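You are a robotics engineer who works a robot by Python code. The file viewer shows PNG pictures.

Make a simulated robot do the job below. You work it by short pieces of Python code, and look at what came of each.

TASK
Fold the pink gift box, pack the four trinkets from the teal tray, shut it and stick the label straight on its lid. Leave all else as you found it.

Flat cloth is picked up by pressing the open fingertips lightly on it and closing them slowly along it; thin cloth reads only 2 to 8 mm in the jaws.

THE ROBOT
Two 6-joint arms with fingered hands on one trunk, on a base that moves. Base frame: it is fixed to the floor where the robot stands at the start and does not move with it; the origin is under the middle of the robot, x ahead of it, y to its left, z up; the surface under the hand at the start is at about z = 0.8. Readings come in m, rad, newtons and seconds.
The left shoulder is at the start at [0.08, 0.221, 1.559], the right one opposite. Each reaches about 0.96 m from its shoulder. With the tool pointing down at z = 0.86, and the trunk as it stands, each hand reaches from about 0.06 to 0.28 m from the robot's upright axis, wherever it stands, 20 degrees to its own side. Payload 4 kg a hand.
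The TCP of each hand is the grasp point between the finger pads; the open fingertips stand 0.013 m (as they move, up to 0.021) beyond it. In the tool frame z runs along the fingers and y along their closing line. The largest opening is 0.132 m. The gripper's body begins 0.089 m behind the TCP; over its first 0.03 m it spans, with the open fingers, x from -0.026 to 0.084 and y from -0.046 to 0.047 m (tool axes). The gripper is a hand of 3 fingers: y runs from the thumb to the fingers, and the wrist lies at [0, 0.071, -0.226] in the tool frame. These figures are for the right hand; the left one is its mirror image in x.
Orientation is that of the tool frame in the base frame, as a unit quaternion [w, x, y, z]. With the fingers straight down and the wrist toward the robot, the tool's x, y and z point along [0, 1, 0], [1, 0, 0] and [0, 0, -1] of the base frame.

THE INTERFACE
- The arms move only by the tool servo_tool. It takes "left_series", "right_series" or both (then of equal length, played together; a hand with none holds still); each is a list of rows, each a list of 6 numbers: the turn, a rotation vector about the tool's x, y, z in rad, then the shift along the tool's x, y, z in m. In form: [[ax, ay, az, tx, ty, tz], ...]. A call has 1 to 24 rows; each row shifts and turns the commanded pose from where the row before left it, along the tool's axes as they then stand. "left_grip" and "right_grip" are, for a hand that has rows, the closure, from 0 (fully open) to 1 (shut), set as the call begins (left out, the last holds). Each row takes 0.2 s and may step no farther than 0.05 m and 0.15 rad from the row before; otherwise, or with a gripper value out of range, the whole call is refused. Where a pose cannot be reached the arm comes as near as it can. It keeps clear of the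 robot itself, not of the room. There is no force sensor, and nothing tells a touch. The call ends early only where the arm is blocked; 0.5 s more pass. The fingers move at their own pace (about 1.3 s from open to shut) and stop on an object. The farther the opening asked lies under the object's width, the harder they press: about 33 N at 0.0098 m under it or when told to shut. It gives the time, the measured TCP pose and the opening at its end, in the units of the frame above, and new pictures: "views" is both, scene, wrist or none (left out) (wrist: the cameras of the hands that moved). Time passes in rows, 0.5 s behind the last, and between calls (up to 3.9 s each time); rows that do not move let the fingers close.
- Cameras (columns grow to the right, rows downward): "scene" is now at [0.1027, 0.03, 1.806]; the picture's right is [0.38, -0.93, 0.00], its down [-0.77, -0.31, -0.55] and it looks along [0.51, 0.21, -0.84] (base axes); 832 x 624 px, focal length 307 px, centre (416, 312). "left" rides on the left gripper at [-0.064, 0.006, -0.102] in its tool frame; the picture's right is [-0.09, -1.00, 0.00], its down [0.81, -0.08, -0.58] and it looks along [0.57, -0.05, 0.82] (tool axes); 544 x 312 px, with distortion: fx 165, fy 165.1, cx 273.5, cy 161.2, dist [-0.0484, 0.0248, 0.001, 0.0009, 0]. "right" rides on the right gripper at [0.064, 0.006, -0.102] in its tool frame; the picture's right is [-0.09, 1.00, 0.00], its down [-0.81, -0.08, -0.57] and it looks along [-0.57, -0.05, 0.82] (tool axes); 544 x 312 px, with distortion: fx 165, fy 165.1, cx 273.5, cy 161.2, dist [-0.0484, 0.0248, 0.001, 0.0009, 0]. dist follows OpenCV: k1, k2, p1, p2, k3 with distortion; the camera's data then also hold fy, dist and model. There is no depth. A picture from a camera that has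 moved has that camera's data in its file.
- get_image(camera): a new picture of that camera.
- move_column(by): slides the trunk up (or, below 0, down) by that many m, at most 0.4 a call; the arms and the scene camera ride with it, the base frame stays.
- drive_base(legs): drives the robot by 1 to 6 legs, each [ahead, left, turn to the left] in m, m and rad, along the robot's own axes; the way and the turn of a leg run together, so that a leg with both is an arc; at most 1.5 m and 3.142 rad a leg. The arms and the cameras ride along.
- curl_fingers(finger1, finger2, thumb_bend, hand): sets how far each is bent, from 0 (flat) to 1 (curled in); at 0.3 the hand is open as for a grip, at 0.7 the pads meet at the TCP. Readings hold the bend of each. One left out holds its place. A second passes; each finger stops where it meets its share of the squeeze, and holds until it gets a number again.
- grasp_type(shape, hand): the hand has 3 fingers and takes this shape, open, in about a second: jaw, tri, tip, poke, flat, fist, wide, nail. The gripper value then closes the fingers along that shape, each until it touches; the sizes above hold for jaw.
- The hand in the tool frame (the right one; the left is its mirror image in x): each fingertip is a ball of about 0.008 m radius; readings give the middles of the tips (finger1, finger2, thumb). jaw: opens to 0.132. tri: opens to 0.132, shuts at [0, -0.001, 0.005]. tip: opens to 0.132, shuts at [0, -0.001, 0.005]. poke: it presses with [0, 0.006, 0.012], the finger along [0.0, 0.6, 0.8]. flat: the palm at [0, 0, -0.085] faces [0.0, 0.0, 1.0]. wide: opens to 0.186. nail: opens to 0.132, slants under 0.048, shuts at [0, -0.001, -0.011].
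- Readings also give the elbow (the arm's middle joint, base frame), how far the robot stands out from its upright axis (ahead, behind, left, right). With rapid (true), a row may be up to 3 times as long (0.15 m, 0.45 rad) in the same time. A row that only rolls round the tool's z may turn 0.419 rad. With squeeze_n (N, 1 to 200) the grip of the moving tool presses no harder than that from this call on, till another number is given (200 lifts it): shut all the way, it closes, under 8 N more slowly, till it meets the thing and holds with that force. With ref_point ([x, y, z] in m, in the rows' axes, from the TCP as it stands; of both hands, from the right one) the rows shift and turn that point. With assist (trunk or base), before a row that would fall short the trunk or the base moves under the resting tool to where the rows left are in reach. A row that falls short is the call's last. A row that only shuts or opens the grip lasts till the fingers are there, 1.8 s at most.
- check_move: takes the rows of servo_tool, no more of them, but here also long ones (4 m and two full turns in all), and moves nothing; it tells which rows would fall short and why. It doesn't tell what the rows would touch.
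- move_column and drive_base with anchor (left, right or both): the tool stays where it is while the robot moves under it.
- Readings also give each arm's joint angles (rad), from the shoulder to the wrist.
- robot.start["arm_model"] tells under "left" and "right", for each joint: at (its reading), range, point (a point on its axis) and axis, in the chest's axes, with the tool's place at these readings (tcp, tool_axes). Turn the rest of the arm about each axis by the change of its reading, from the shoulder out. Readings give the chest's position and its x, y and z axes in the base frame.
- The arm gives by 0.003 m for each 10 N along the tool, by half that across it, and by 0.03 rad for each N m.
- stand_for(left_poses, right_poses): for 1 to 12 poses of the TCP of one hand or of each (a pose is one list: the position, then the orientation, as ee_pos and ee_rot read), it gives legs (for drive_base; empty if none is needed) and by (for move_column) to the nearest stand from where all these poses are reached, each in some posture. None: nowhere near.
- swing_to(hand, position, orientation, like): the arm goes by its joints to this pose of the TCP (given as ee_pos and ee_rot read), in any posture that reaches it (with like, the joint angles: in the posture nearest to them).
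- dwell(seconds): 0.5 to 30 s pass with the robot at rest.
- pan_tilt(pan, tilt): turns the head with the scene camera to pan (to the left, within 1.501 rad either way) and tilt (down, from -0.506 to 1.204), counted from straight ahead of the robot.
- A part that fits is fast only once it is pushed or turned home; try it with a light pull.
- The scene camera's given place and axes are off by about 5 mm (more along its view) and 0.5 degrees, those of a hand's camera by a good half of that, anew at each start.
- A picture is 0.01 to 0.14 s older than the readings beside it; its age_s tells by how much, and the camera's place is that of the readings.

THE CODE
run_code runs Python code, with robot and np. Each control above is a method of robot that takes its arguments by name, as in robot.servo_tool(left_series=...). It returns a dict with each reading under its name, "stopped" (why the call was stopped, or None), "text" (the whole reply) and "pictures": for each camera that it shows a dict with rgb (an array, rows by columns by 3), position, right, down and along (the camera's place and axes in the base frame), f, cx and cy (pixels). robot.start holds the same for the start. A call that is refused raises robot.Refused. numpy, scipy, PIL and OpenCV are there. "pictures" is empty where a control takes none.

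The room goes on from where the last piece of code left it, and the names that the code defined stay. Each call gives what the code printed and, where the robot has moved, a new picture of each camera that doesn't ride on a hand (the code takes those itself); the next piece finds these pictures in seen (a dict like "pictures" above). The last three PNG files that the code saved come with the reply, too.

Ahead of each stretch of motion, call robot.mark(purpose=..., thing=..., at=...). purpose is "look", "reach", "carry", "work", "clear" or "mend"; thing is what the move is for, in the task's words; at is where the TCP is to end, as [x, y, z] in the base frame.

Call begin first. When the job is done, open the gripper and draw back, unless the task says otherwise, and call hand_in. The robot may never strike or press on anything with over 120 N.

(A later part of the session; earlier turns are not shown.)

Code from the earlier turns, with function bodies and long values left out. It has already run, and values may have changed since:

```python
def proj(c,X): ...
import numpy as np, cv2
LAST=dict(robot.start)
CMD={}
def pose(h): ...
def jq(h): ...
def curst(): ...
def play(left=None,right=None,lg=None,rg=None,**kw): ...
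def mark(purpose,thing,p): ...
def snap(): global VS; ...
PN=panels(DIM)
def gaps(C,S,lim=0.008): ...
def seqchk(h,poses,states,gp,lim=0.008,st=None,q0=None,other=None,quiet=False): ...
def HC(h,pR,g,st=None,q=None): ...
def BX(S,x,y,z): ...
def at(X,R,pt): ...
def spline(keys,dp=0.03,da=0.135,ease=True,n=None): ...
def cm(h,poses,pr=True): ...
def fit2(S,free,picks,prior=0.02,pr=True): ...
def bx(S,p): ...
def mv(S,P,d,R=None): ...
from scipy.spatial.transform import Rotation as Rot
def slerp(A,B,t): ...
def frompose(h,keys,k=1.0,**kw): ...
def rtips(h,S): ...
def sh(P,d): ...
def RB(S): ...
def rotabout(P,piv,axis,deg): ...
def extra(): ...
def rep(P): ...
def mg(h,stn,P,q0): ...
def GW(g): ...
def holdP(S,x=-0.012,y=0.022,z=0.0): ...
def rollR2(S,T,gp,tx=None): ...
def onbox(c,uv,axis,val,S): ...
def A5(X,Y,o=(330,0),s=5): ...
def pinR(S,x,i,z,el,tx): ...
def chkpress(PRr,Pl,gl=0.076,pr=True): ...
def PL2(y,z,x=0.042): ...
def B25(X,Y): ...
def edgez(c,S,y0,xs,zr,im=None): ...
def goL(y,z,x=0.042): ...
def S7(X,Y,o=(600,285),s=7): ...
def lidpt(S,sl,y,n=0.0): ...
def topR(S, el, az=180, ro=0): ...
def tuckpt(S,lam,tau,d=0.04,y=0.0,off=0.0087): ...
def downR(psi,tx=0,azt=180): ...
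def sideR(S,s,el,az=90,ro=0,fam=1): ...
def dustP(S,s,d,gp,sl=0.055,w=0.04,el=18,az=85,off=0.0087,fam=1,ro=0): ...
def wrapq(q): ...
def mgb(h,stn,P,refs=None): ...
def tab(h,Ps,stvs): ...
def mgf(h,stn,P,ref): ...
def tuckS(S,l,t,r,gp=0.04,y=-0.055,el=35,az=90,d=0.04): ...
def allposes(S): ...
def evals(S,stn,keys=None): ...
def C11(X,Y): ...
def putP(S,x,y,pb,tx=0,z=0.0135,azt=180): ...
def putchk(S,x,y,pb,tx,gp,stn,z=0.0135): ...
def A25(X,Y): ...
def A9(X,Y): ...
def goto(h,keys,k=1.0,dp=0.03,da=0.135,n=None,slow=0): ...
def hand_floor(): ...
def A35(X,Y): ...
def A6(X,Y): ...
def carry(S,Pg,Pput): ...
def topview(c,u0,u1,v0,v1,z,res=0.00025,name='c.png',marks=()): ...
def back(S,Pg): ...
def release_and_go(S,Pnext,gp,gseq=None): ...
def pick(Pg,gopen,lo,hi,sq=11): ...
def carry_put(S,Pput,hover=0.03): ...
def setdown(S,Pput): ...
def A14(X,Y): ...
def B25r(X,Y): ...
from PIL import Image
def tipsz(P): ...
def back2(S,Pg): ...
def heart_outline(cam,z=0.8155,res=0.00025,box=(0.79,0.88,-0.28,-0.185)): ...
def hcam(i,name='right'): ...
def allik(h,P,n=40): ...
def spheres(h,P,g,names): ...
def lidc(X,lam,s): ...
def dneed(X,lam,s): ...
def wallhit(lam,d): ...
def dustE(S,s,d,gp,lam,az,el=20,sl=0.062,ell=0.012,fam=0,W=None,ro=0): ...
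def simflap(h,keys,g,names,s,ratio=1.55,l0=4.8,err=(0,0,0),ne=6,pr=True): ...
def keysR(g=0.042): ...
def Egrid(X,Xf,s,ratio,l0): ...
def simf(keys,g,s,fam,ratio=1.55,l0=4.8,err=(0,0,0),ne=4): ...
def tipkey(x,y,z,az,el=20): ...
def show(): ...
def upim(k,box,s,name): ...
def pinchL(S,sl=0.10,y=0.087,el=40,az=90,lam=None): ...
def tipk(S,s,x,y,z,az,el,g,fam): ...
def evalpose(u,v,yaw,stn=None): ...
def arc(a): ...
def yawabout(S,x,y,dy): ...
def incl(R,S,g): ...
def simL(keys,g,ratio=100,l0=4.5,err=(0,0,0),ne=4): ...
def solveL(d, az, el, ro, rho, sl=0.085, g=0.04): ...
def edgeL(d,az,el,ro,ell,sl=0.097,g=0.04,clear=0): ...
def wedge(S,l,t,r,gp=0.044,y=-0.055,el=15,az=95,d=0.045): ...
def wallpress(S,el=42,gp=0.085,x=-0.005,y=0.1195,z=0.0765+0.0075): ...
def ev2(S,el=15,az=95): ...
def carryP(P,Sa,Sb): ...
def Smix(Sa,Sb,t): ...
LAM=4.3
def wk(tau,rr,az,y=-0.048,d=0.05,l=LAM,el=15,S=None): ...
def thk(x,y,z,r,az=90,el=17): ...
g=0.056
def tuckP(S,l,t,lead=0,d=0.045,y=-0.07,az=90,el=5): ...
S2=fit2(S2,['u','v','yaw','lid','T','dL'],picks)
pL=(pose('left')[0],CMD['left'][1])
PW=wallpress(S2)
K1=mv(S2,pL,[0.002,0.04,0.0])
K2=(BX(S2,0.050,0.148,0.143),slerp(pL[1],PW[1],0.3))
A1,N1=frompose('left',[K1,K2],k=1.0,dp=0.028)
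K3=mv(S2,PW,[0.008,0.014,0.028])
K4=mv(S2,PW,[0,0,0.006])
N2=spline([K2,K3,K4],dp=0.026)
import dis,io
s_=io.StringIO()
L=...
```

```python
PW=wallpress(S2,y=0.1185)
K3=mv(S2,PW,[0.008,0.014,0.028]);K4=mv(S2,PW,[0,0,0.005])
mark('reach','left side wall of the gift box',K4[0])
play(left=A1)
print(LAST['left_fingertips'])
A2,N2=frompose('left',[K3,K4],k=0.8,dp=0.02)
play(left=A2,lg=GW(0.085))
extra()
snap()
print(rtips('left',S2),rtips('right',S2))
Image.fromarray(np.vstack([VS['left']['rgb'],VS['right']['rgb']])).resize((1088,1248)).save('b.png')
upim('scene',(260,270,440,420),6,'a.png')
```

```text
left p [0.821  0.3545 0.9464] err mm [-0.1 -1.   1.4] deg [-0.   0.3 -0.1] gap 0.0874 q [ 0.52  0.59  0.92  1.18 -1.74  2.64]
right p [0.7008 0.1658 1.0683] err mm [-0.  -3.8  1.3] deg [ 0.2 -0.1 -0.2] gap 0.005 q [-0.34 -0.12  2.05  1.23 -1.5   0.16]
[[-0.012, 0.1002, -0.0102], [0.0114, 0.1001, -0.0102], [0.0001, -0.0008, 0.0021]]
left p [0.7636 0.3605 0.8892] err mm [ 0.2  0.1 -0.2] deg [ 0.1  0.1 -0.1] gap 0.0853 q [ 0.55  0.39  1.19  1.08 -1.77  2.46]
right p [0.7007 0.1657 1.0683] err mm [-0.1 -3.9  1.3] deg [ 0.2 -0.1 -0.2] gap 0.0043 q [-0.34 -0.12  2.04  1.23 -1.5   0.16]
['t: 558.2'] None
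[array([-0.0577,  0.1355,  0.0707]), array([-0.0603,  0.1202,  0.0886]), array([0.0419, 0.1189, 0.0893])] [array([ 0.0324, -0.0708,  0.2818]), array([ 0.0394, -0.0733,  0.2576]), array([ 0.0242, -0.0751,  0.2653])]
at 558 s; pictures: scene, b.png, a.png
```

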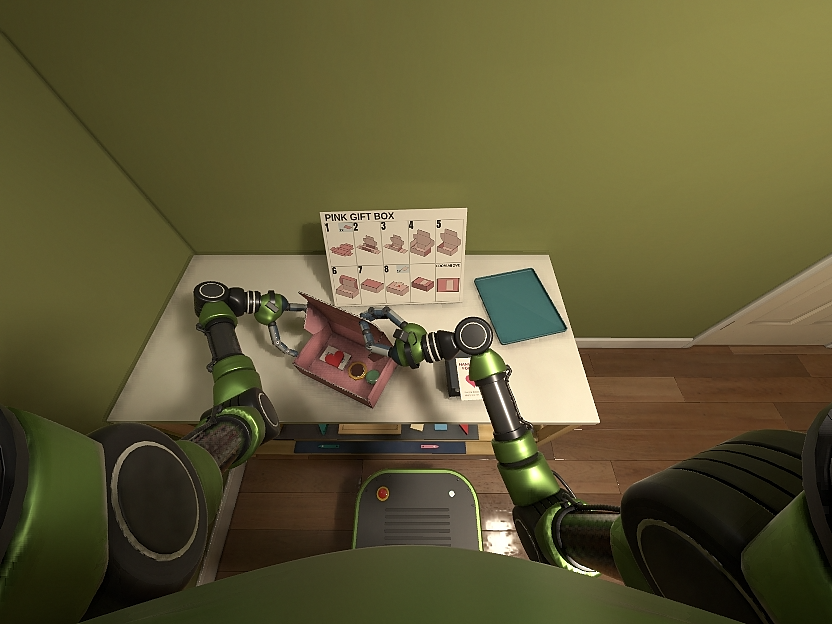

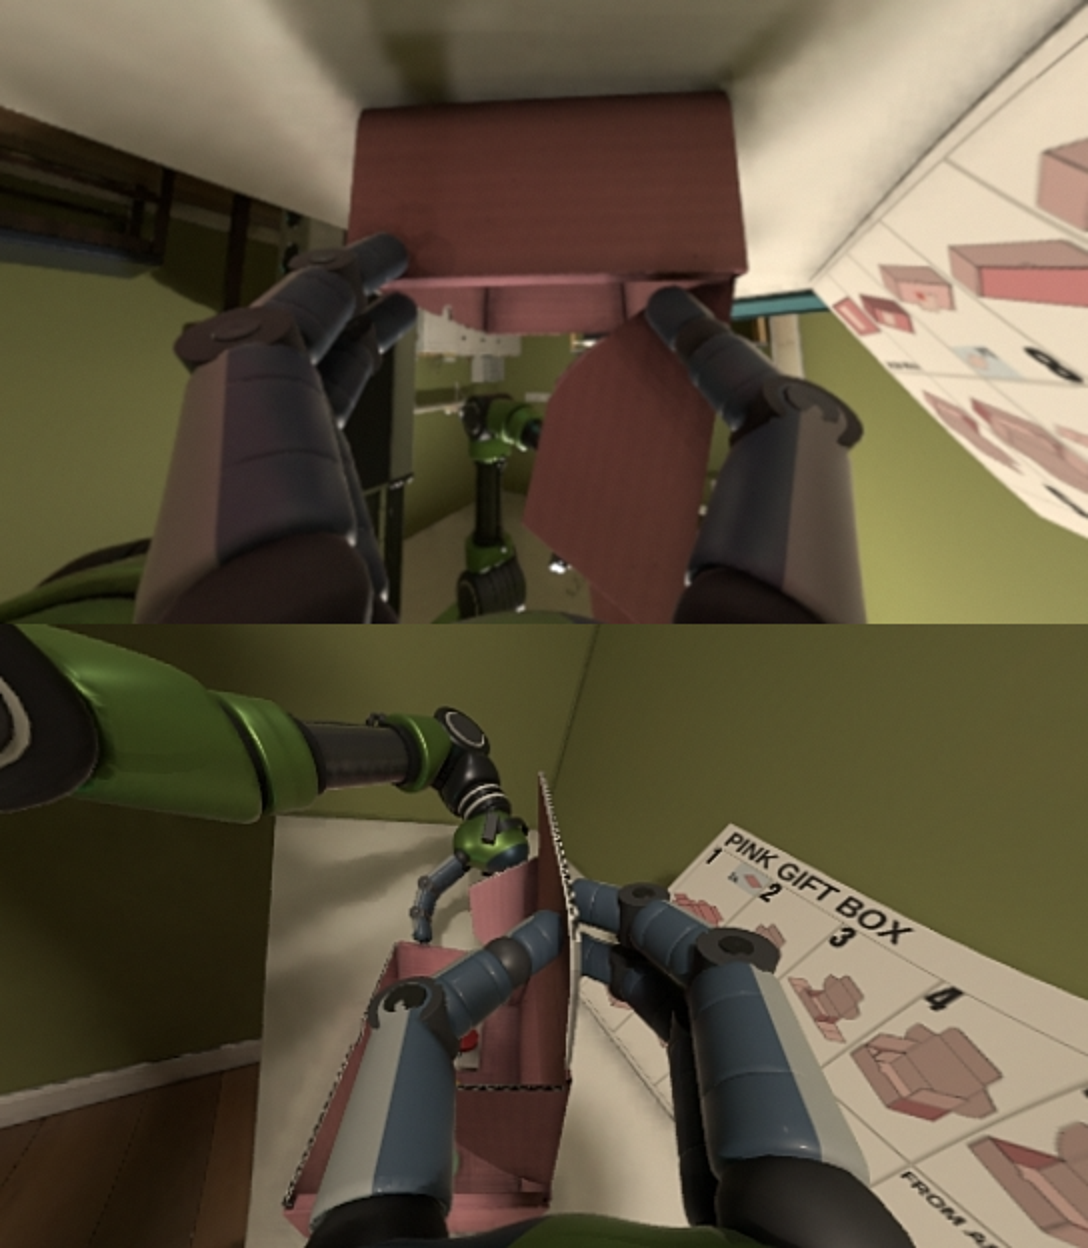

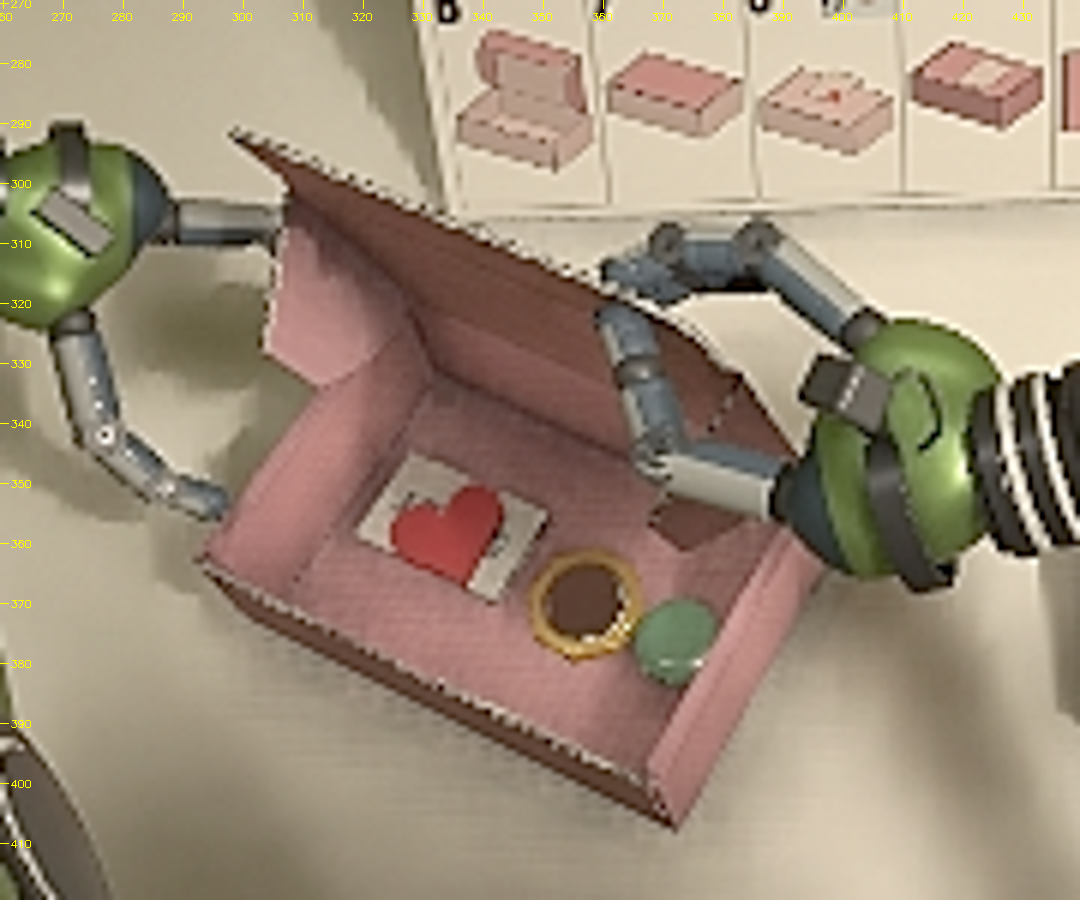

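```python
print([np.round(np.array(x),4).tolist() if not isinstance(x,str) else x for x in PN['SL']])
upim('left',(150,30,400,190),5,'a.png')
for x,y,z in [(-0.077,0.12,0.0),(0.077,0.12,0.0),(0.077,0.12,0.0765),(-0.04,0.12,0.0765),(-0.04,0.1105,0.0765)]:
    print(x,y,z,np.round(proj(VS['left'],BX(S2,x,y,z)),1))
```

```text
['base', [0.0, 0.1187], [1, 0], [[-0.0752, 0.1187], [0.0752, 0.1187], [0.0752, 0.1937], [-0.0752, 0.1937]]]
-0.077 0.12 0.0 [183.1  55.5]
0.077 0.12 0.0 [365.4  49.5]
0.077 0.12 0.0765 [374.2 138.9]
-0.04 0.12 0.0765 [222.8 141.6]
-0.04 0.1105 0.0765 [226.6 144.3]
at 558 s; pictures: a.png
```

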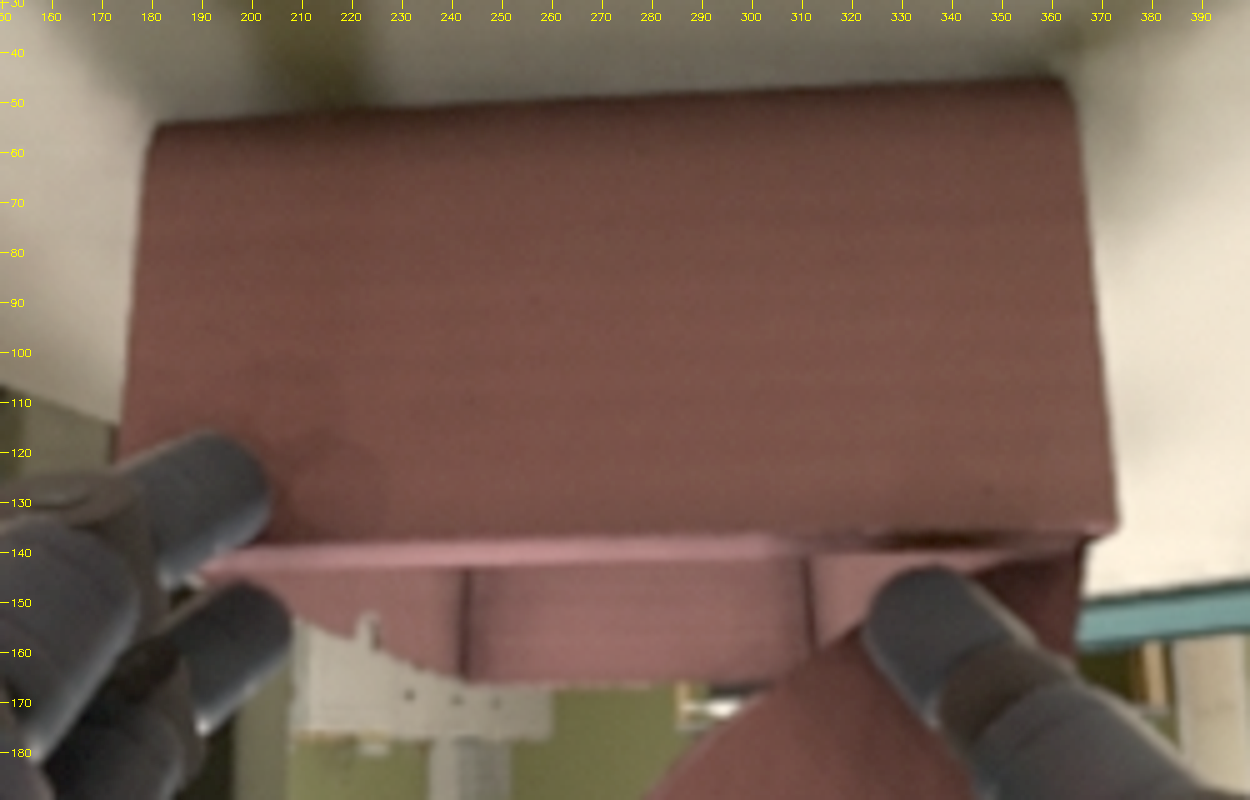

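```python
p,R=pose('left')
for t in LAST['left_fingertips']: print(np.round(proj(VS['left'],p+R@np.array(t)),1))
picks=[('left','base',(-0.0772,0.12,-0.001),180.5,54.5),('left','base',(0.0772,0.12,-0.001),363,45.5),('left','base',(0.0772,0.12,0.076),373.5,135.5),
('left','base',('e',(-0.07,0.12,0.0765),(0.07,0.12,0.0765)),222,138.7),('left','base',('e',(-0.07,0.1105,0.0765),(0.07,0.1105,0.0765)),226,143.3),
('right','dR',(0.2967,-0.1073),283,231.5),('right','B',(0.1522,-0.1151),273,288),
('right','F',(-0.1527,-0.1151),143,289),('right','F',(-0.1527,0.1151),198,159),
('scene','F',(-0.1527,0.1151),293.3,362.5),('scene','F',(-0.1527,-0.1151),367.7,401.7),('scene','dR',(0.2967,-0.1073),383,332.5),('scene','dL',(0.2717,0.1736),303.7,327.5),('scene','T',(0.3724,0.09),298.5,291.5)]
S3=fit2(S2,['u','v','yaw','lid','T','dL'],picks)
S3b=fit2(S2,['u','v','yaw','lid','T','dL','z','pitch','roll'],picks)
print(rtips('left',S3),rtips('left',S3b))
```

```text
[191.  126.7]
[196.7 155.5]
[329.1 154.3]
{'u': 0.7097, 'v': 0.2459, 'yaw': -26.3032, 'lid': 13.4166, 'T': 4.5214, 'dL': 101.6635} res [ 0.2 -1.1  0.   0.5 -1.6  0.6 -1.1  0.7  0.1 -0.3  1.7 -0.1 -0.4 -1.1  1.3  0.2  0.3  0.5 -0.6 -1.6  0.5  0.5 -0.1  0.4  0.9  0.5]
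{'u': 0.7096, 'v': 0.2459, 'yaw': -26.3647, 'lid': 13.6316, 'T': 4.6971, 'dL': 101.3786, 'z': 0.8014, 'pitch': 0.256, 'roll': -0.0094} res [ 0.1 -0.9 -0.2  0.1 -1.4  0.  -1.1  0.7  0.1 -0.   1.7  0.1 -0.4 -1.2  1.4  0.1  0.3  0.4 -0.6 -1.7  0.6  0.5 -0.1  0.3  1.   0.5]
[array([-0.0552,  0.1357,  0.0707]), array([-0.058 ,  0.1204,  0.0886]), array([0.0443, 0.1183, 0.0893])] [array([-0.0551,  0.1357,  0.0708]), array([-0.0579,  0.1204,  0.0886]), array([0.0443, 0.1184, 0.0894])]
at 558 s; pictures: none, as the robot has not moved
```

```python
pR=pose('right')
pt0=np.array([0,0.0035,0.002])
Xp=bx(S3,pR[0]+pR[1]@pt0);print(Xp)
from scipy.optimize import fsolve
tau0=3.5
lam0,d0=fsolve(lambda v:(bx(S3,tuckpt(S3,v[0],tau0,d=v[1],y=0,off=0))-Xp)[[0,2]],[14,0.045]);print(lam0,d0)
Rq=RB(S3).T@CMD['right'][1];r0=np.degrees(np.arctan2(Rq[2,1],Rq[0,1]));print('roll',r0)
R00=Rot.from_rotvec(np.radians(r0)*RB(S3)[:,1]).as_matrix()@CMD['right'][1]
def twistP(l,t,lead,S=None,dy=0):
    S=S or S3
    X=tuckpt(S,l,t,d=d0,y=Xp[1]+dy,off=0)
    return rotabout(at(X,R00,pt0),X,RB(S)[:,1],-(l+t+lead))
print(twistP(lam0,tau0,r0-lam0-tau0)[0]-pR[0])
keys=[(12,18,12),(11,35,14),(10,52,12),(10,68,8)]
KK=[twistP(*k) for k in keys]
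A,N=frompose('right',KK,k=1.0,dp=0.008,da=0.11)
for k,P in zip(keys,KK):
    S_=dict(S3,lid=k[0],T=k[1]);print(k,np.round(bx(S3,P[0]),4),{kk:round(v*1000,1) for kk,v in gaps(HC('right',P,0.003),S_,0.015).items() if kk[1]!='T'})
seqchk('right',N,S3,0.003,lim=-0.1)
cm('right',A)
```

```text
[ 0.0308 -0.0741  0.2679]
12.79265326909123 0.046502708643558585
roll 21.01982202027716
[-0. -0.  0.]
(12, 18, 12) [ 0.0199 -0.0759  0.2617] {}
(11, 35, 14) [ 0.0131 -0.0759  0.2535] {}
(10, 52, 12) [ 0.0088 -0.0759  0.2432] {}
(10, 68, 8) [ 0.0051 -0.0759  0.2308] {('th1', 'dR'): np.float64(3.5), ('th2', 'dR'): np.float64(8.3)}
right 12 rows; ikerr 0.0000 margin [1.3  0.88 0.42 1.68 0.51 2.54] max step 0.07 other (9,) q end [-0.57 -0.27  2.13  0.45 -1.06 -0.46]
   CM: every row is in reach
at 558 s; pictures: scene
```

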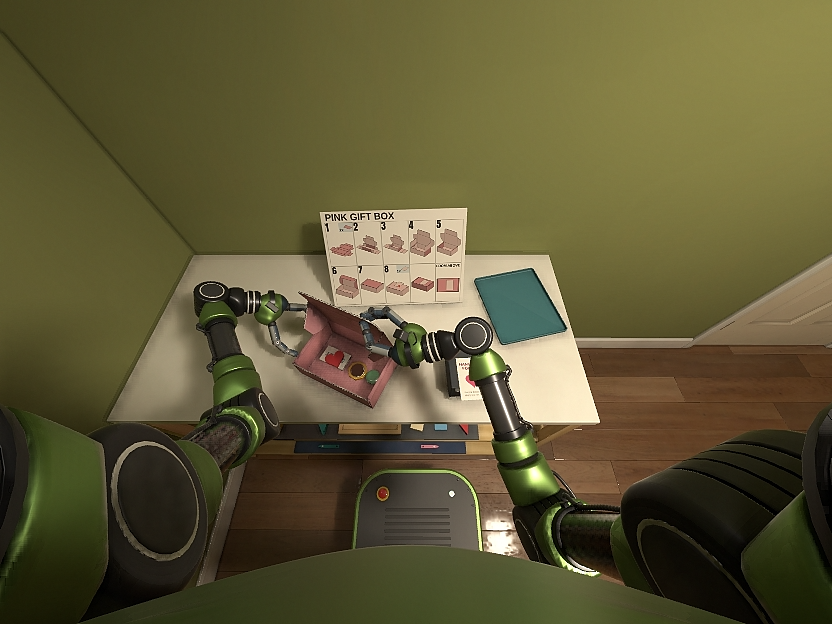

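```python
C=CMD['left']
PLp=[mv(S3,C,[0,-0.0012,-0.004]),mv(S3,C,[0,-0.0016,-0.0085]),mv(S3,C,[0,-0.0016,-0.0115])]
mark('work','left side wall of the gift box (hold it down)',PLp[-1][0])
play(left=PLp)
print(rtips('left',S3),LAST['left_fingertips'])
e=pose('left')[0]-CMD['left'][0]
if 0.003<e[2]<0.009:
    A,N=frompose('right',KK[:2],k=1.0,dp=0.008,da=0.11)
    mark('work','tuck flap of the gift box lid',N[-1][0])
    play(right=A)
    print(LAST['right_fingertips'],rtips('right',S3),rtips('left',S3))
extra()
snap()
Image.fromarray(np.vstack([VS['left']['rgb'],VS['right']['rgb']])).resize((1088,1248)).save('b.png')
upim('scene',(260,270,440,420),6,'a.png')
```

```text
left p [0.7636 0.3577 0.8873] err mm [ 0.9 -1.2  9.4] deg [-0.4 -0.   0.1] gap 0.0839 q [ 0.55  0.4   1.16  1.09 -1.76  2.44]
right p [0.6999 0.1663 1.0683] err mm [-0.9 -3.3  1.3] deg [ 0.2 -0.2 -0.1] gap 0.0043 q [-0.34 -0.12  2.04  1.23 -1.5   0.15]
[array([-0.0513,  0.1333,  0.0689]), array([-0.0535,  0.1164,  0.087 ]), array([0.0502, 0.1163, 0.0872])] [[-0.0124, 0.0519, 0.0049], [0.0124, 0.051, 0.0056], [-0.0002, -0.0519, 0.0043]]
['t: 559.5'] None
at 559 s; pictures: scene, b.png, a.png
```

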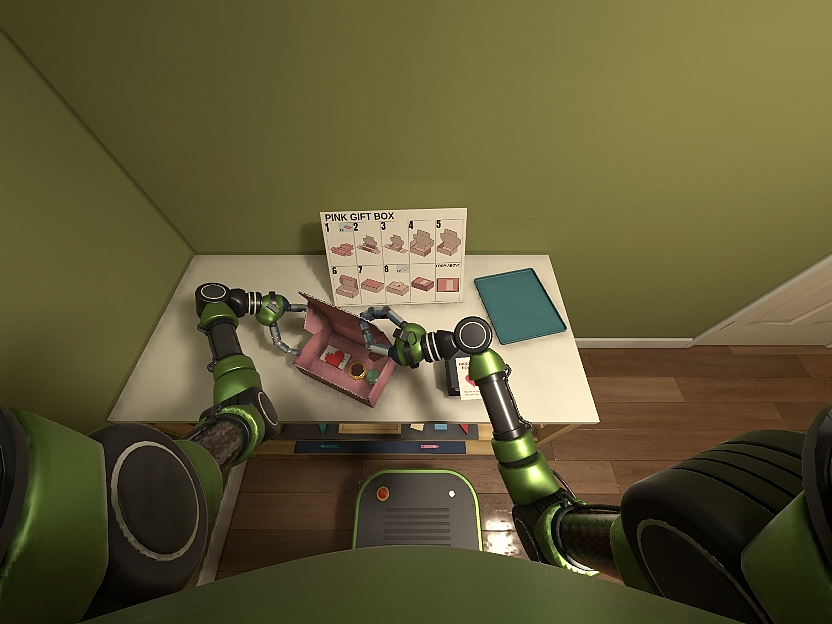

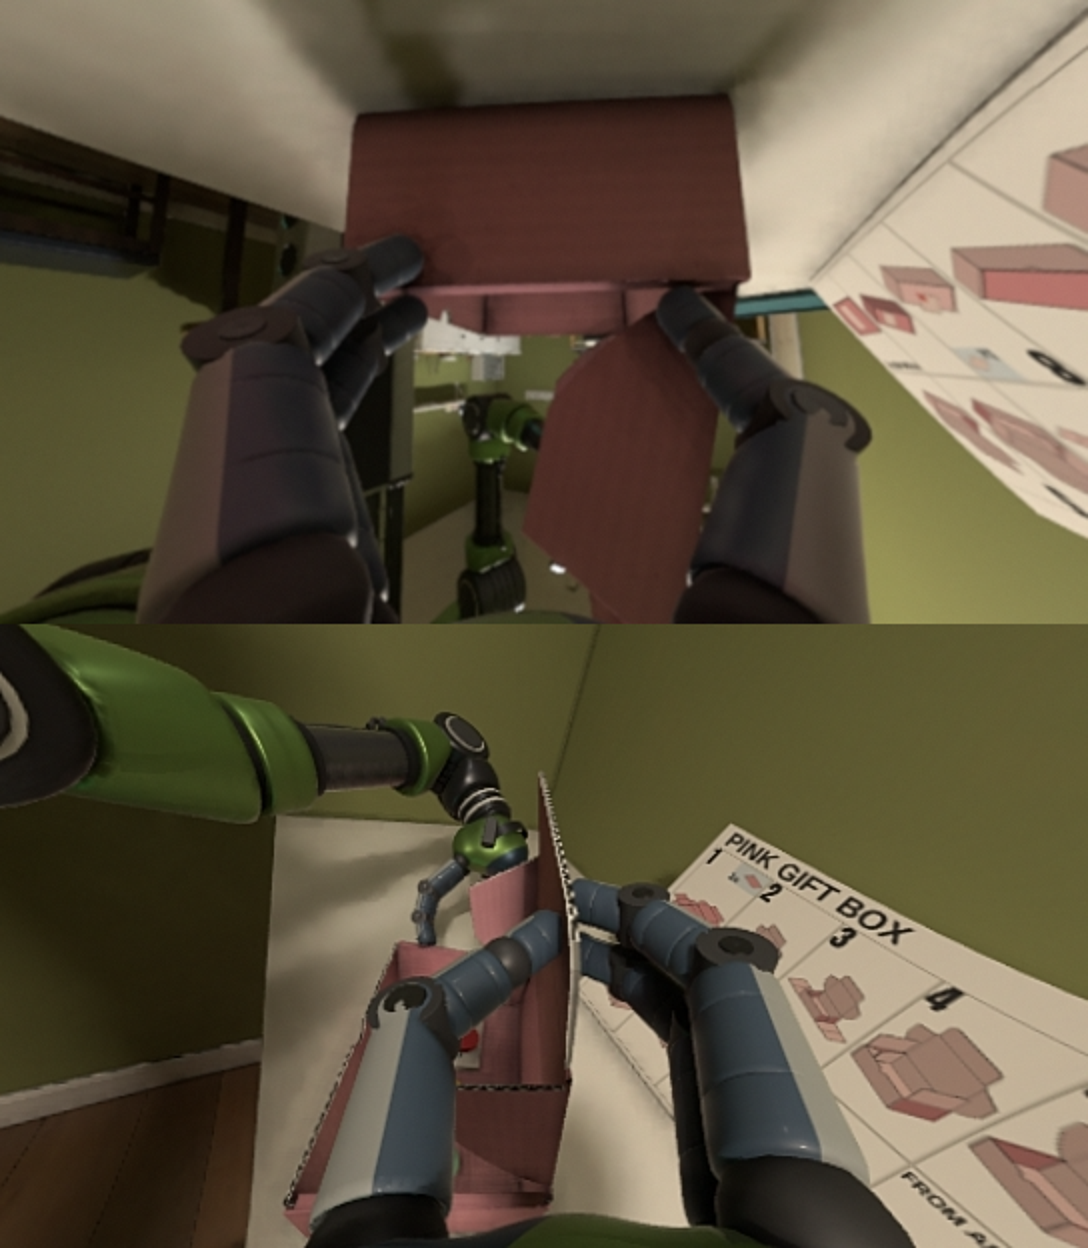

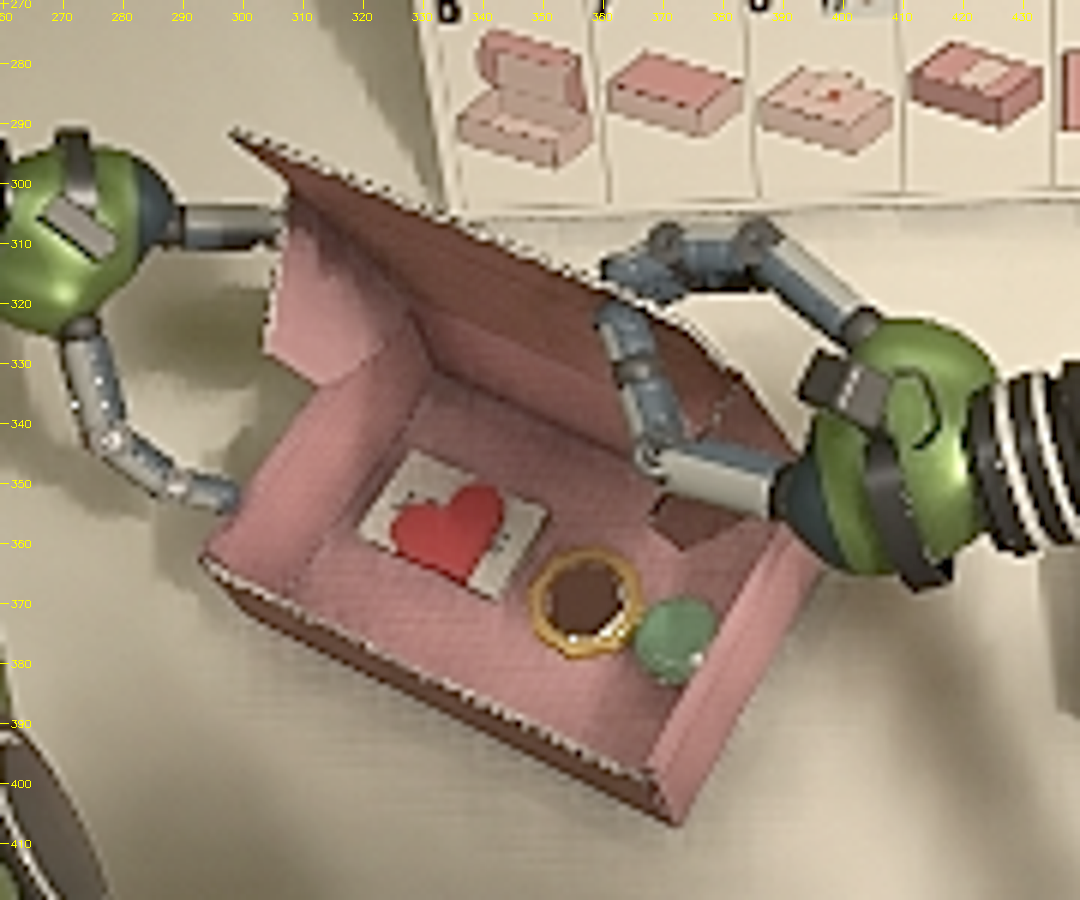

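```python
A,N=frompose('right',KK[:2],k=1.0,dp=0.008,da=0.11)
mark('work','tuck flap of the gift box lid',N[-1][0])
play(right=A)
print(LAST['right_fingertips'],rtips('right',S3),rtips('left',S3))
extra()
snap()
Image.fromarray(np.vstack([VS['left']['rgb'],VS['right']['rgb']])).resize((1088,1248)).save('b.png')
upim('scene',(260,270,440,420),6,'a.png')
```

```text
left p [0.7637 0.3594 0.8867] err mm [1.  0.4 8.8] deg [-0.4 -0.1 -0.2] gap 0.0855 q [ 0.55  0.4   1.16  1.08 -1.76  2.44]
right p [0.6878 0.1721 1.0557] err mm [-0.9 -3.2  2. ] deg [0.6 0.2 0.1] gap 0.0042 q [-0.46 -0.2   2.14  0.77 -1.32 -0.24]
[[0.0118, 0.014, 0.0048], [-0.0122, 0.0065, 0.0042], [-0.0004, -0.0045, 0.0017]] [array([ 0.0105, -0.0706,  0.2722]), array([ 0.0272, -0.0732,  0.2536]), array([ 0.0113, -0.074 ,  0.2501])] [array([-0.0519,  0.1352,  0.0683]), array([-0.0532,  0.1198,  0.0868]), array([0.0492, 0.118 , 0.087 ])]
['t: 561.5'] None
at 562 s; pictures: scene, b.png, a.png
```

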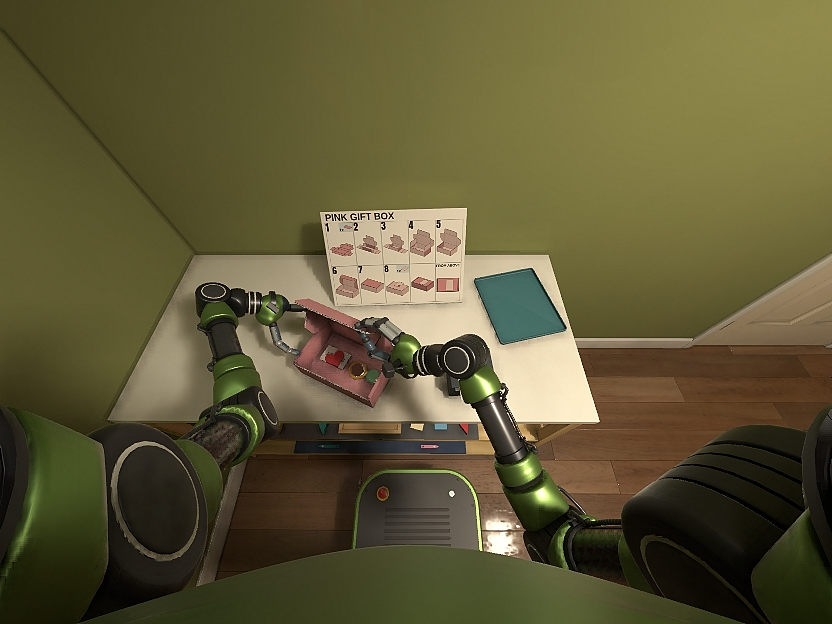

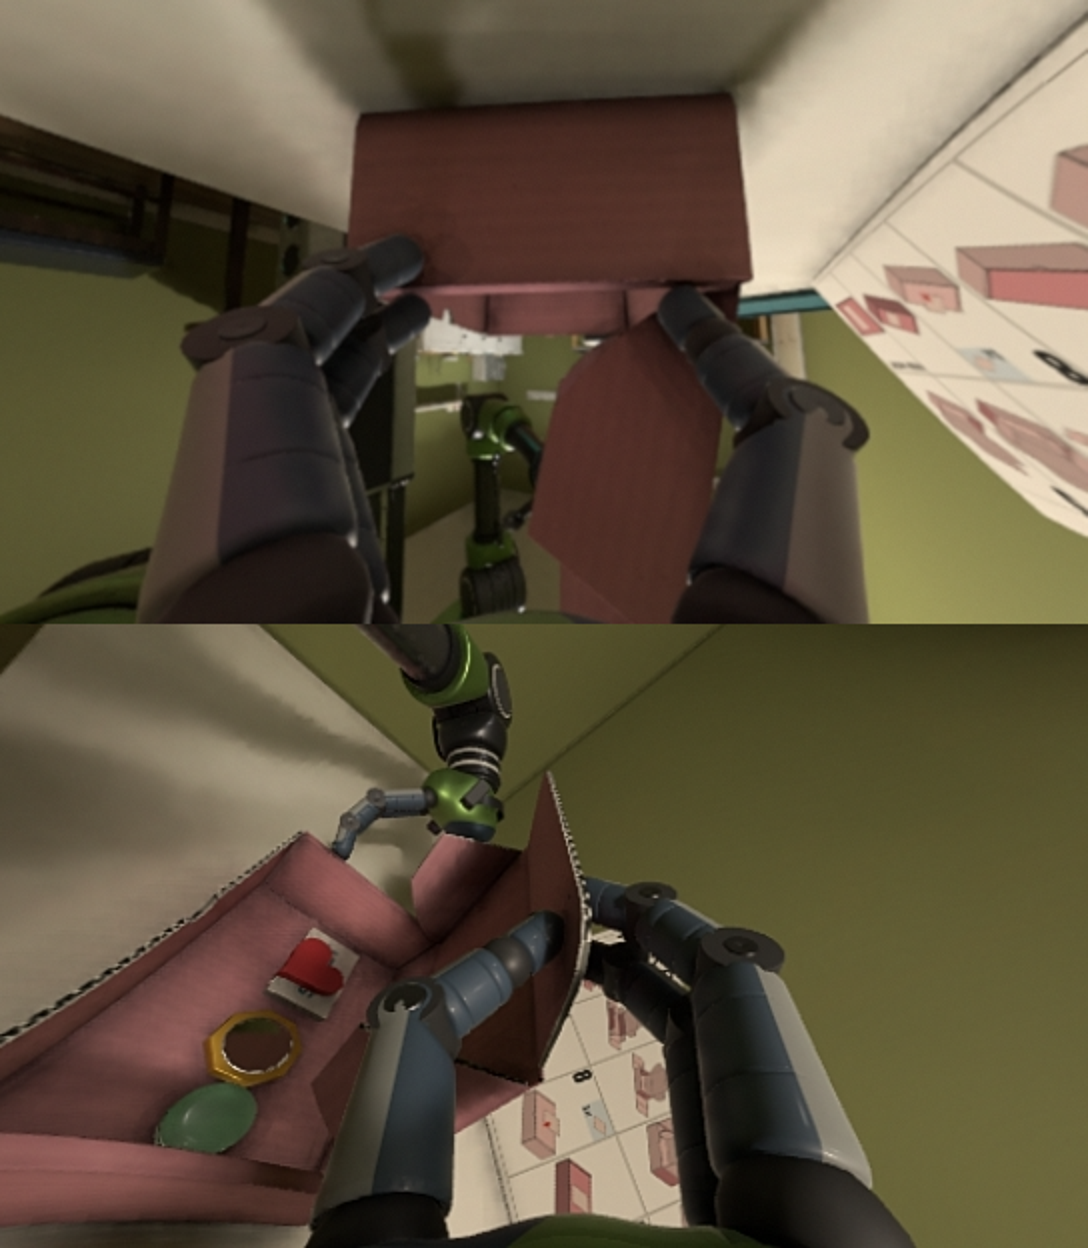

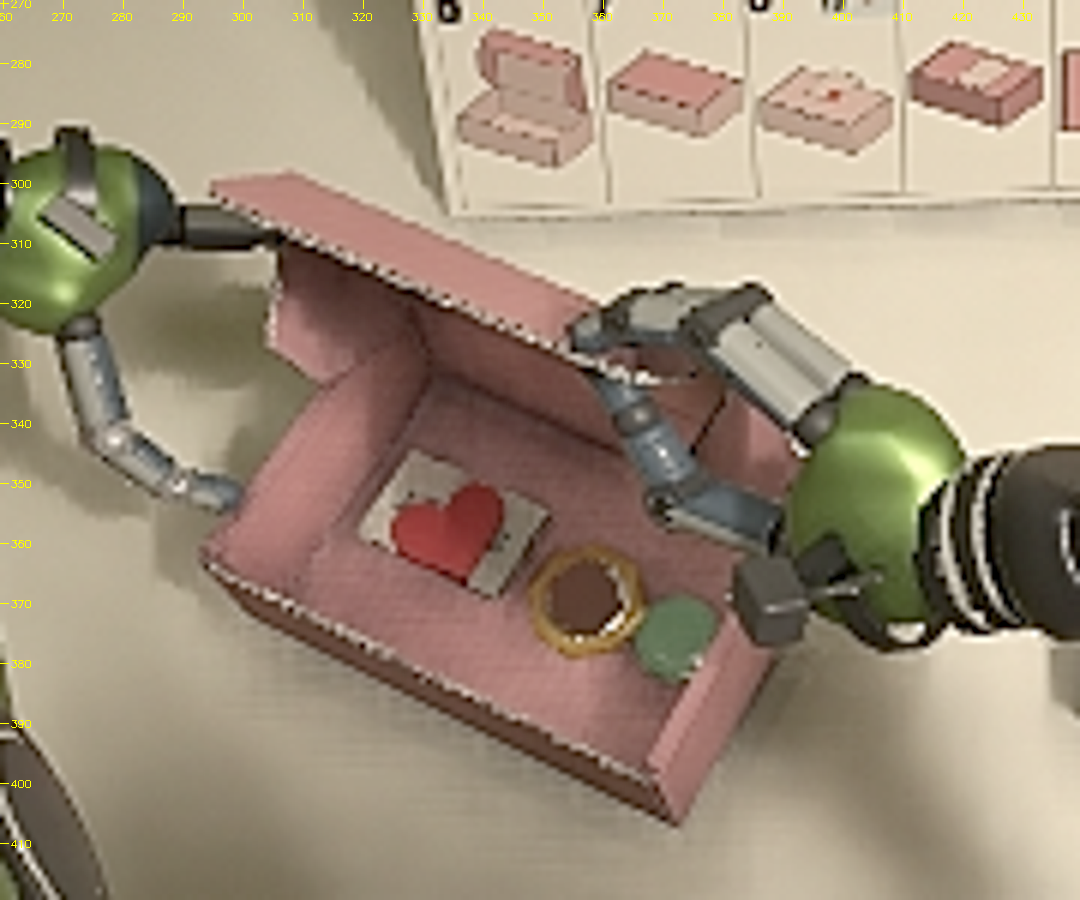

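```python
picks=[('right','dR',(0.2967,-0.1073),268,230),('right','T',(0.3724,0.09),274.5,75),('right','T',(0.3027,0.1027),263,114),
('right','F',(-0.1527,0.1151),151.5,104),('right','dL',(0.2717,0.1736),223,105),
('scene','F',(-0.1527,0.1151),293.5,361.7),('scene','F',(-0.1527,-0.1151),367.7,401.3),('scene','T',(0.3724,0.09),294.5,300.5),('scene','T',(0.3027,0.1027),308.5,298.5),('scene','dL',(0.2717,0.1736),304.3,326.7)]
S4=fit2(S3,['u','v','yaw','lid','T'],picks)
for keys in ([(11,52,8),(11,70,0)],[(11,52,6),(11,74,-6)],[(11,52,4),(11,80,-12)]):
    for k in keys:
        P=twistP(*k);S_=dict(S3,lid=k[0],T=k[1]);print(k,np.round(bx(S3,P[0]),4),{kk:round(v*1000,1) for kk,v in gaps(HC('right',P,0.003),S_,0.015).items() if kk[1]!='T'})
```

```text
{'u': 0.7094, 'v': 0.2465, 'yaw': -25.9817, 'lid': 11.7902, 'T': 29.4271} res [-0.5  0.5  1.2 -2.6  2.6 -0.9  0.7  0.3 -0.1 -0.7  0.   1.1 -0.6 -2.   1.   1.1  1.2 -0.4 -0.4 -0.5]
(11, 52, 8) [ 0.0057 -0.0759  0.242 ] {}
(11, 70, 0) [ 0.0018 -0.0759  0.228 ] {('th1', 'dR'): np.float64(4.9), ('th2', 'dR'): np.float64(9.1)}
(11, 52, 6) [ 0.0056 -0.0759  0.2421] {}
(11, 74, -6) [ 0.0013 -0.0759  0.2248] {('th1', 'dR'): np.float64(3.5), ('th2', 'dR'): np.float64(7.2)}
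(11, 52, 4) [ 0.0055 -0.0759  0.2421] {}
(11, 80, -12) [ 0.0011 -0.0759  0.2199] {('th1', 'dR'): np.float64(0.1), ('th2', 'dR'): np.float64(3.1)}
at 562 s; pictures: none, as the robot has not moved
```

```python
A,N=frompose('right',[twistP(11,54,8),twistP(11,72,0)],k=1.0,dp=0.008,da=0.11)
e=A[-1][0]-N[-1][0]
B=[sh(P,e) for P in spline([N[-1],twistP(11,44,0)],dp=0.01,da=0.135)]
if cm('right',A+[A[-1]]+B):
    mark('work','tuck flap of the gift box lid',B[-1][0])
    play(right=A+[A[-1]]+B)
print(LAST['right_fingertips'],rtips('right',S3),rtips('left',S3))
extra()
snap()
Image.fromarray(np.vstack([VS['left']['rgb'],VS['right']['rgb']])).resize((1088,1248)).save('b.png')
upim('scene',(260,270,440,420),6,'a.png')
```

```text
CM: every row is in reach
left p [0.7636 0.36   0.8869] err mm [1. 1. 9.] deg [-0.3 -0.1  0.1] gap 0.0855 q [ 0.55  0.4   1.16  1.08 -1.76  2.44]
right p [0.6832 0.1734 1.0498] err mm [-1.1 -4.   2.2] deg [-0.1 -0.9 -0.3] gap 0.0035 q [-0.47 -0.21  2.13  0.81 -1.32 -0.21]
[[0.0117, 0.0099, 0.0035], [-0.0116, 0.0086, 0.0043], [-0.0004, -0.0045, 0.0017]] [array([ 0.0047, -0.0725,  0.263 ]), array([ 0.0232, -0.0741,  0.2488]), array([ 0.0063, -0.0748,  0.2443])] [array([-0.0523,  0.1354,  0.0686]), array([-0.055 ,  0.1192,  0.0867]), array([0.0481, 0.1182, 0.0874])]
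['t: 564.2'] None
at 564 s; pictures: scene, b.png, a.png
```

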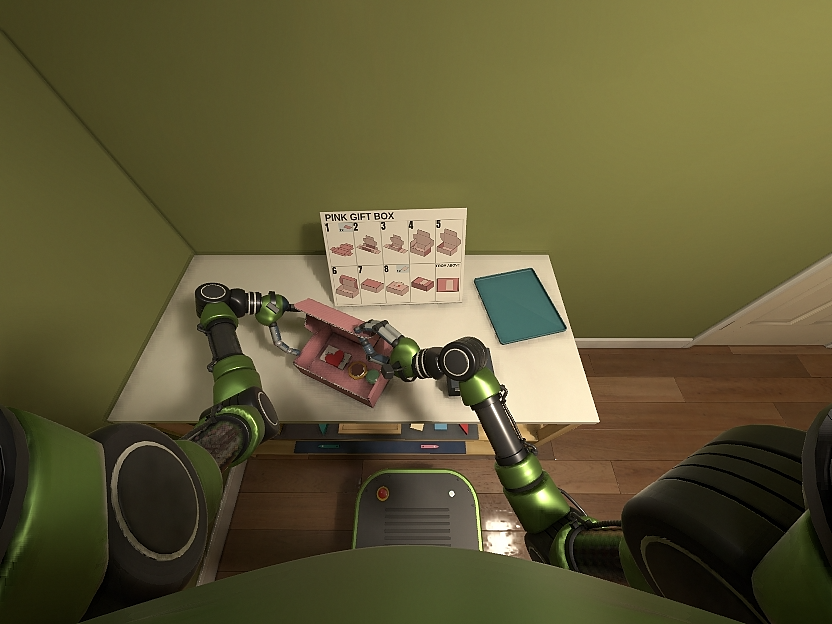

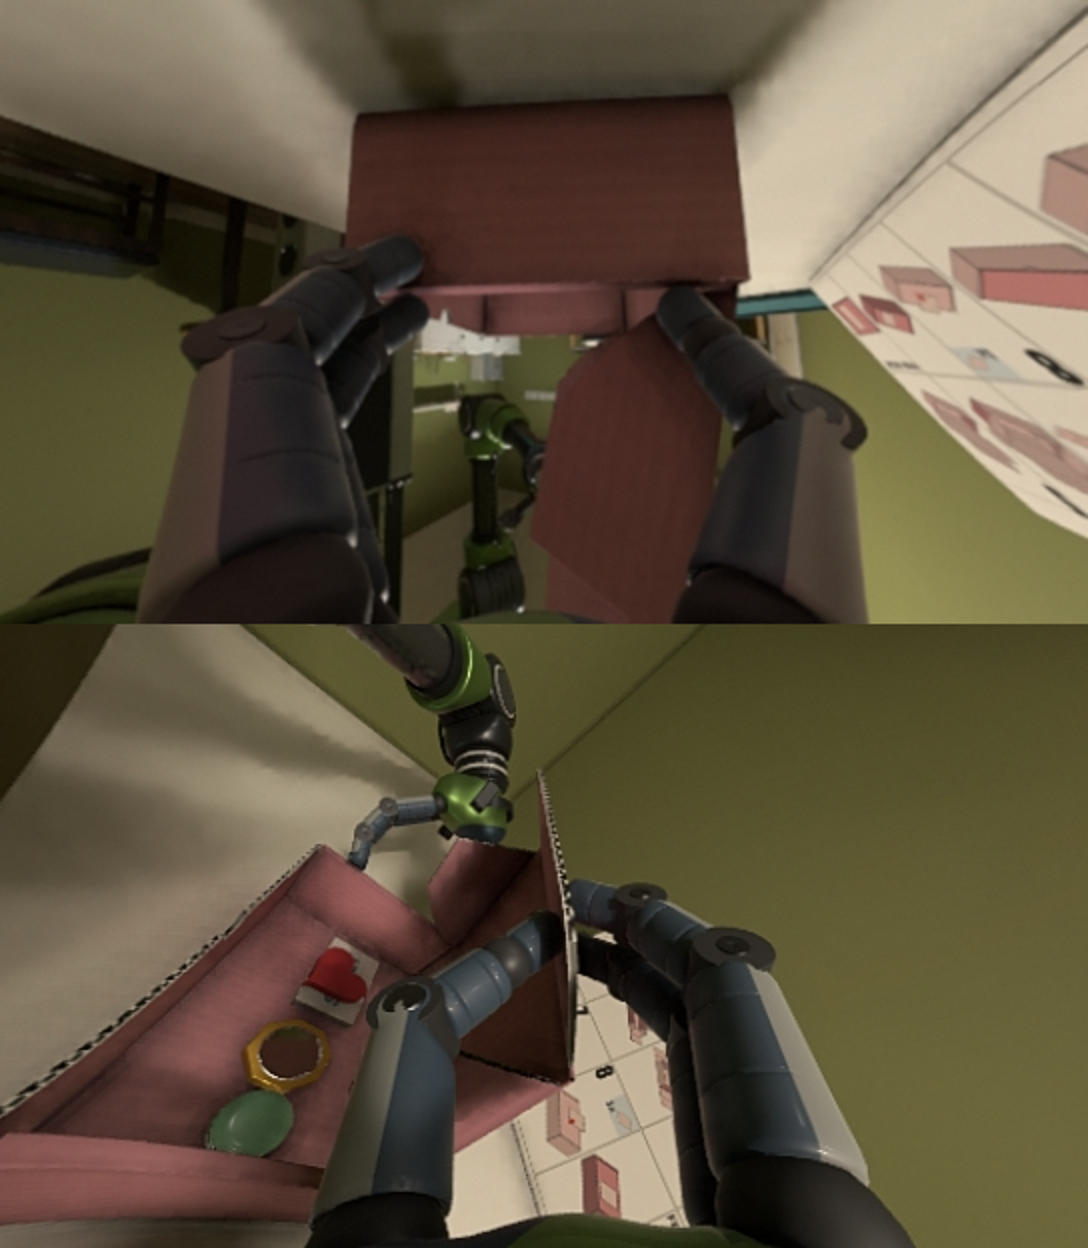

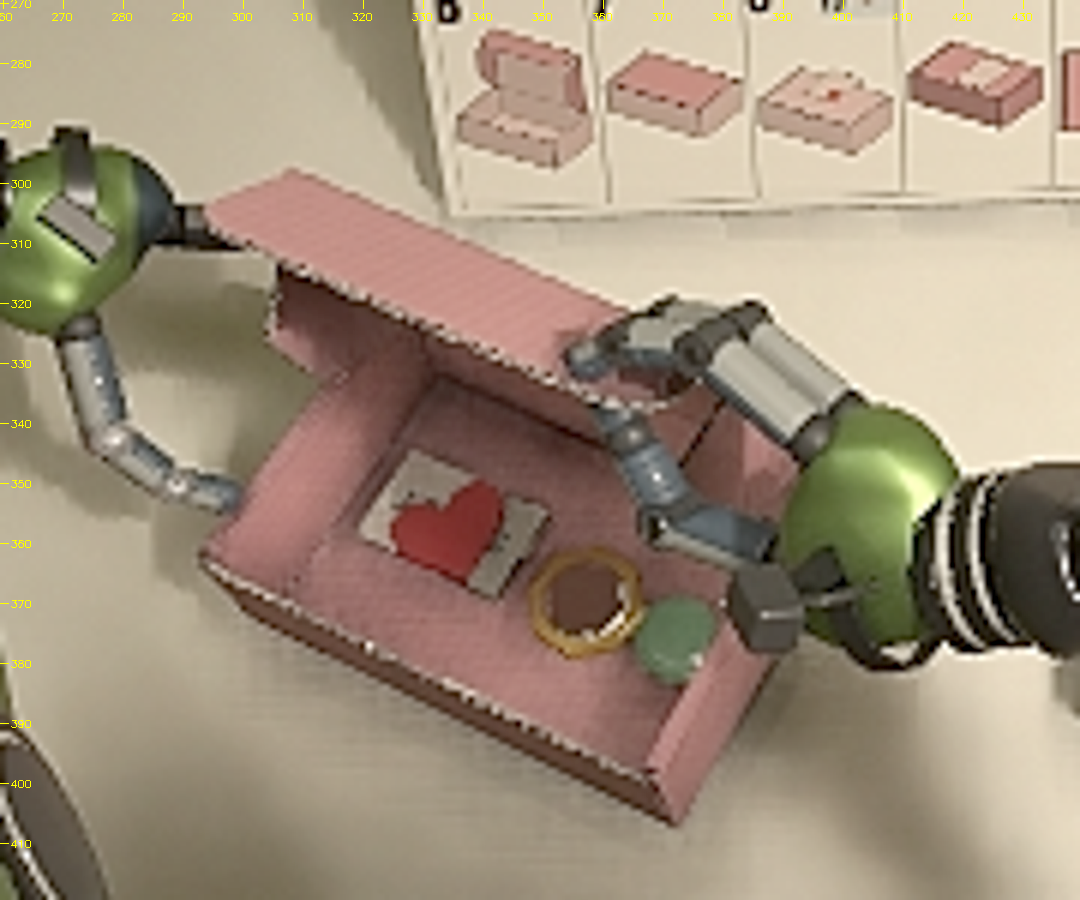

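```python
SW=dict(S3,u=0.7096,v=0.2461,yaw=-26.2,lid=6,T=38)
print(LAM,g)
def W(l,t,rr,az=92,el=15,d=0.047,y=-0.05,S=None): return wedge(S or SW,l,t,l+rr,g,y=y,el=el,az=az,d=d)
q0=jq('right')
for l,t,rr in [(6,38,-24),(10,70,-26),(20,95,-27),(35,108,-27),(52,108,-27),(63,108,-27),(68,106,-27)]:
    for az,el in [(90,15),(85,10),(97,15)]:
        P=W(l,t,rr,az,el);m,q_=mg('right',curst(),P,q0)
        S_=dict(SW,lid=l,T=t)
        G=gaps(HC('right',P,g,q=q_),S_,0.008)
        print(l,t,rr,az,el,'m %.2f'%m,np.round(q_,2),{k[0]+'-'+k[1]:round(float(v)*1000,1) for k,v in G.items()})
    q0=q_
```

```text
4.3 0.056
6 38 -24 90 15 m 0.41 [-0.26  0.09  1.75  1.59 -1.6   0.68] {'th0-T': 1.7, 'th1-T': -4.7, 'th2-T': -3.2}
6 38 -24 85 10 m 0.36 [-0.25  0.12  1.64  1.68 -1.65  0.54] {'th0-T': -0.7, 'th1-T': -5.4, 'th2-T': -3.9}
6 38 -24 97 15 m 0.53 [-0.28  0.03  1.85  1.52 -1.47  0.74] {'th0-T': 3.2, 'th1-T': -5.9, 'th2-T': -4.4}
10 70 -26 90 15 m 0.45 [-0.31  0.03  1.76  1.55 -1.56  0.6 ] {'f22-lid': 6.6, 'th1-T': 3.1, 'th2-T': -2.4}
10 70 -26 85 10 m 0.39 [-0.29  0.06  1.66  1.64 -1.61  0.46] {'f22-lid': 6.4, 'th0-T': 6.5, 'th1-T': 1.1, 'th2-T': -2.3}
10 70 -26 97 15 m 0.58 [-0.33 -0.04  1.86  1.49 -1.42  0.66] {'f22-lid': 5.9, 'th1-T': 3.4, 'th2-T': -2.4}
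20 95 -27 90 15 m 0.50 [-0.37 -0.04  1.79  1.44 -1.51  0.45] {'f22-lid': 0.0, 'th1-T': 7.5, 'th2-T': -1.9}
20 95 -27 85 10 m 0.43 [-0.34  0.    1.68  1.53 -1.58  0.31] {'f22-lid': -0.2, 'th1-T': 4.8, 'th2-T': -1.8}
20 95 -27 97 15 m 0.65 [-0.4  -0.11  1.87  1.39 -1.36  0.5 ] {'f21-lid': 7.8, 'f22-lid': -0.7, 'th2-T': -2.0}
35 108 -27 90 15 m 0.59 [-0.45 -0.11  1.83  1.25 -1.41  0.27] {'f22-lid': 0.8, 'th2-T': -2.0}
35 108 -27 85 10 m 0.50 [-0.41 -0.06  1.73  1.33 -1.51  0.13] {'f22-lid': 0.5, 'th1-T': 5.8, 'th2-T': -1.8}
35 108 -27 97 15 m 0.68 [-0.5  -0.18  1.88  1.23 -1.25  0.3 ] {'f22-lid': 0.1, 'th2-T': -2.0}
52 108 -27 90 15 m 0.71 [-0.57 -0.18  1.86  1.03 -1.25  0.11] {'f22-lid': 1.2, 'th2-T': -2.3}
52 108 -27 85 10 m 0.64 [-0.51 -0.13  1.78  1.11 -1.37 -0.03] {'f22-lid': 1.0, 'th1-T': 5.6, 'th2-T': -2.1}
52 108 -27 97 15 m 0.69 [-0.62 -0.24  1.88  1.04 -1.06  0.12] {'f22-lid': 0.5, 'th2-T': -2.3}
63 108 -27 90 15 m 0.72 [-0.65 -0.21  1.84  0.89 -1.11  0.02] {'f22-lid': 1.5, 'th2-T': -2.5}
63 108 -27 85 10 m 0.76 [-0.58 -0.17  1.78  0.97 -1.25 -0.12] {'f22-lid': 1.3, 'th1-T': 5.3, 'th2-T': -2.4}
63 108 -27 97 15 m 0.73 [-0.7  -0.26  1.84  0.92 -0.92  0.02] {'f22-lid': 0.8, 'th2-T': -2.6}
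68 106 -27 90 15 m 0.74 [-0.69 -0.23  1.83  0.82 -1.04 -0.01] {'f22-lid': 1.4, 'th0-F': 7.5, 'th1-F': 0.8, 'th1-T': 7.8, 'th2-F': 2.1, 'th2-T': -2.6}
68 106 -27 85 10 m 0.79 [-0.61 -0.18  1.78  0.9  -1.19 -0.16] {'f22-lid': 1.2, 'th0-F': 2.5, 'th1-F': -0.1, 'th1-T': 5.1, 'th2-F': 1.4, 'th2-T': -2.5}
68 106 -27 97 15 m 0.75 [-0.74 -0.27  1.81  0.86 -0.85 -0.01] {'f22-lid': 0.7, 'th1-F': 0.4, 'th2-F': 1.3, 'th2-T': -2.7}
at 564 s; pictures: none, as the robot has not moved
```

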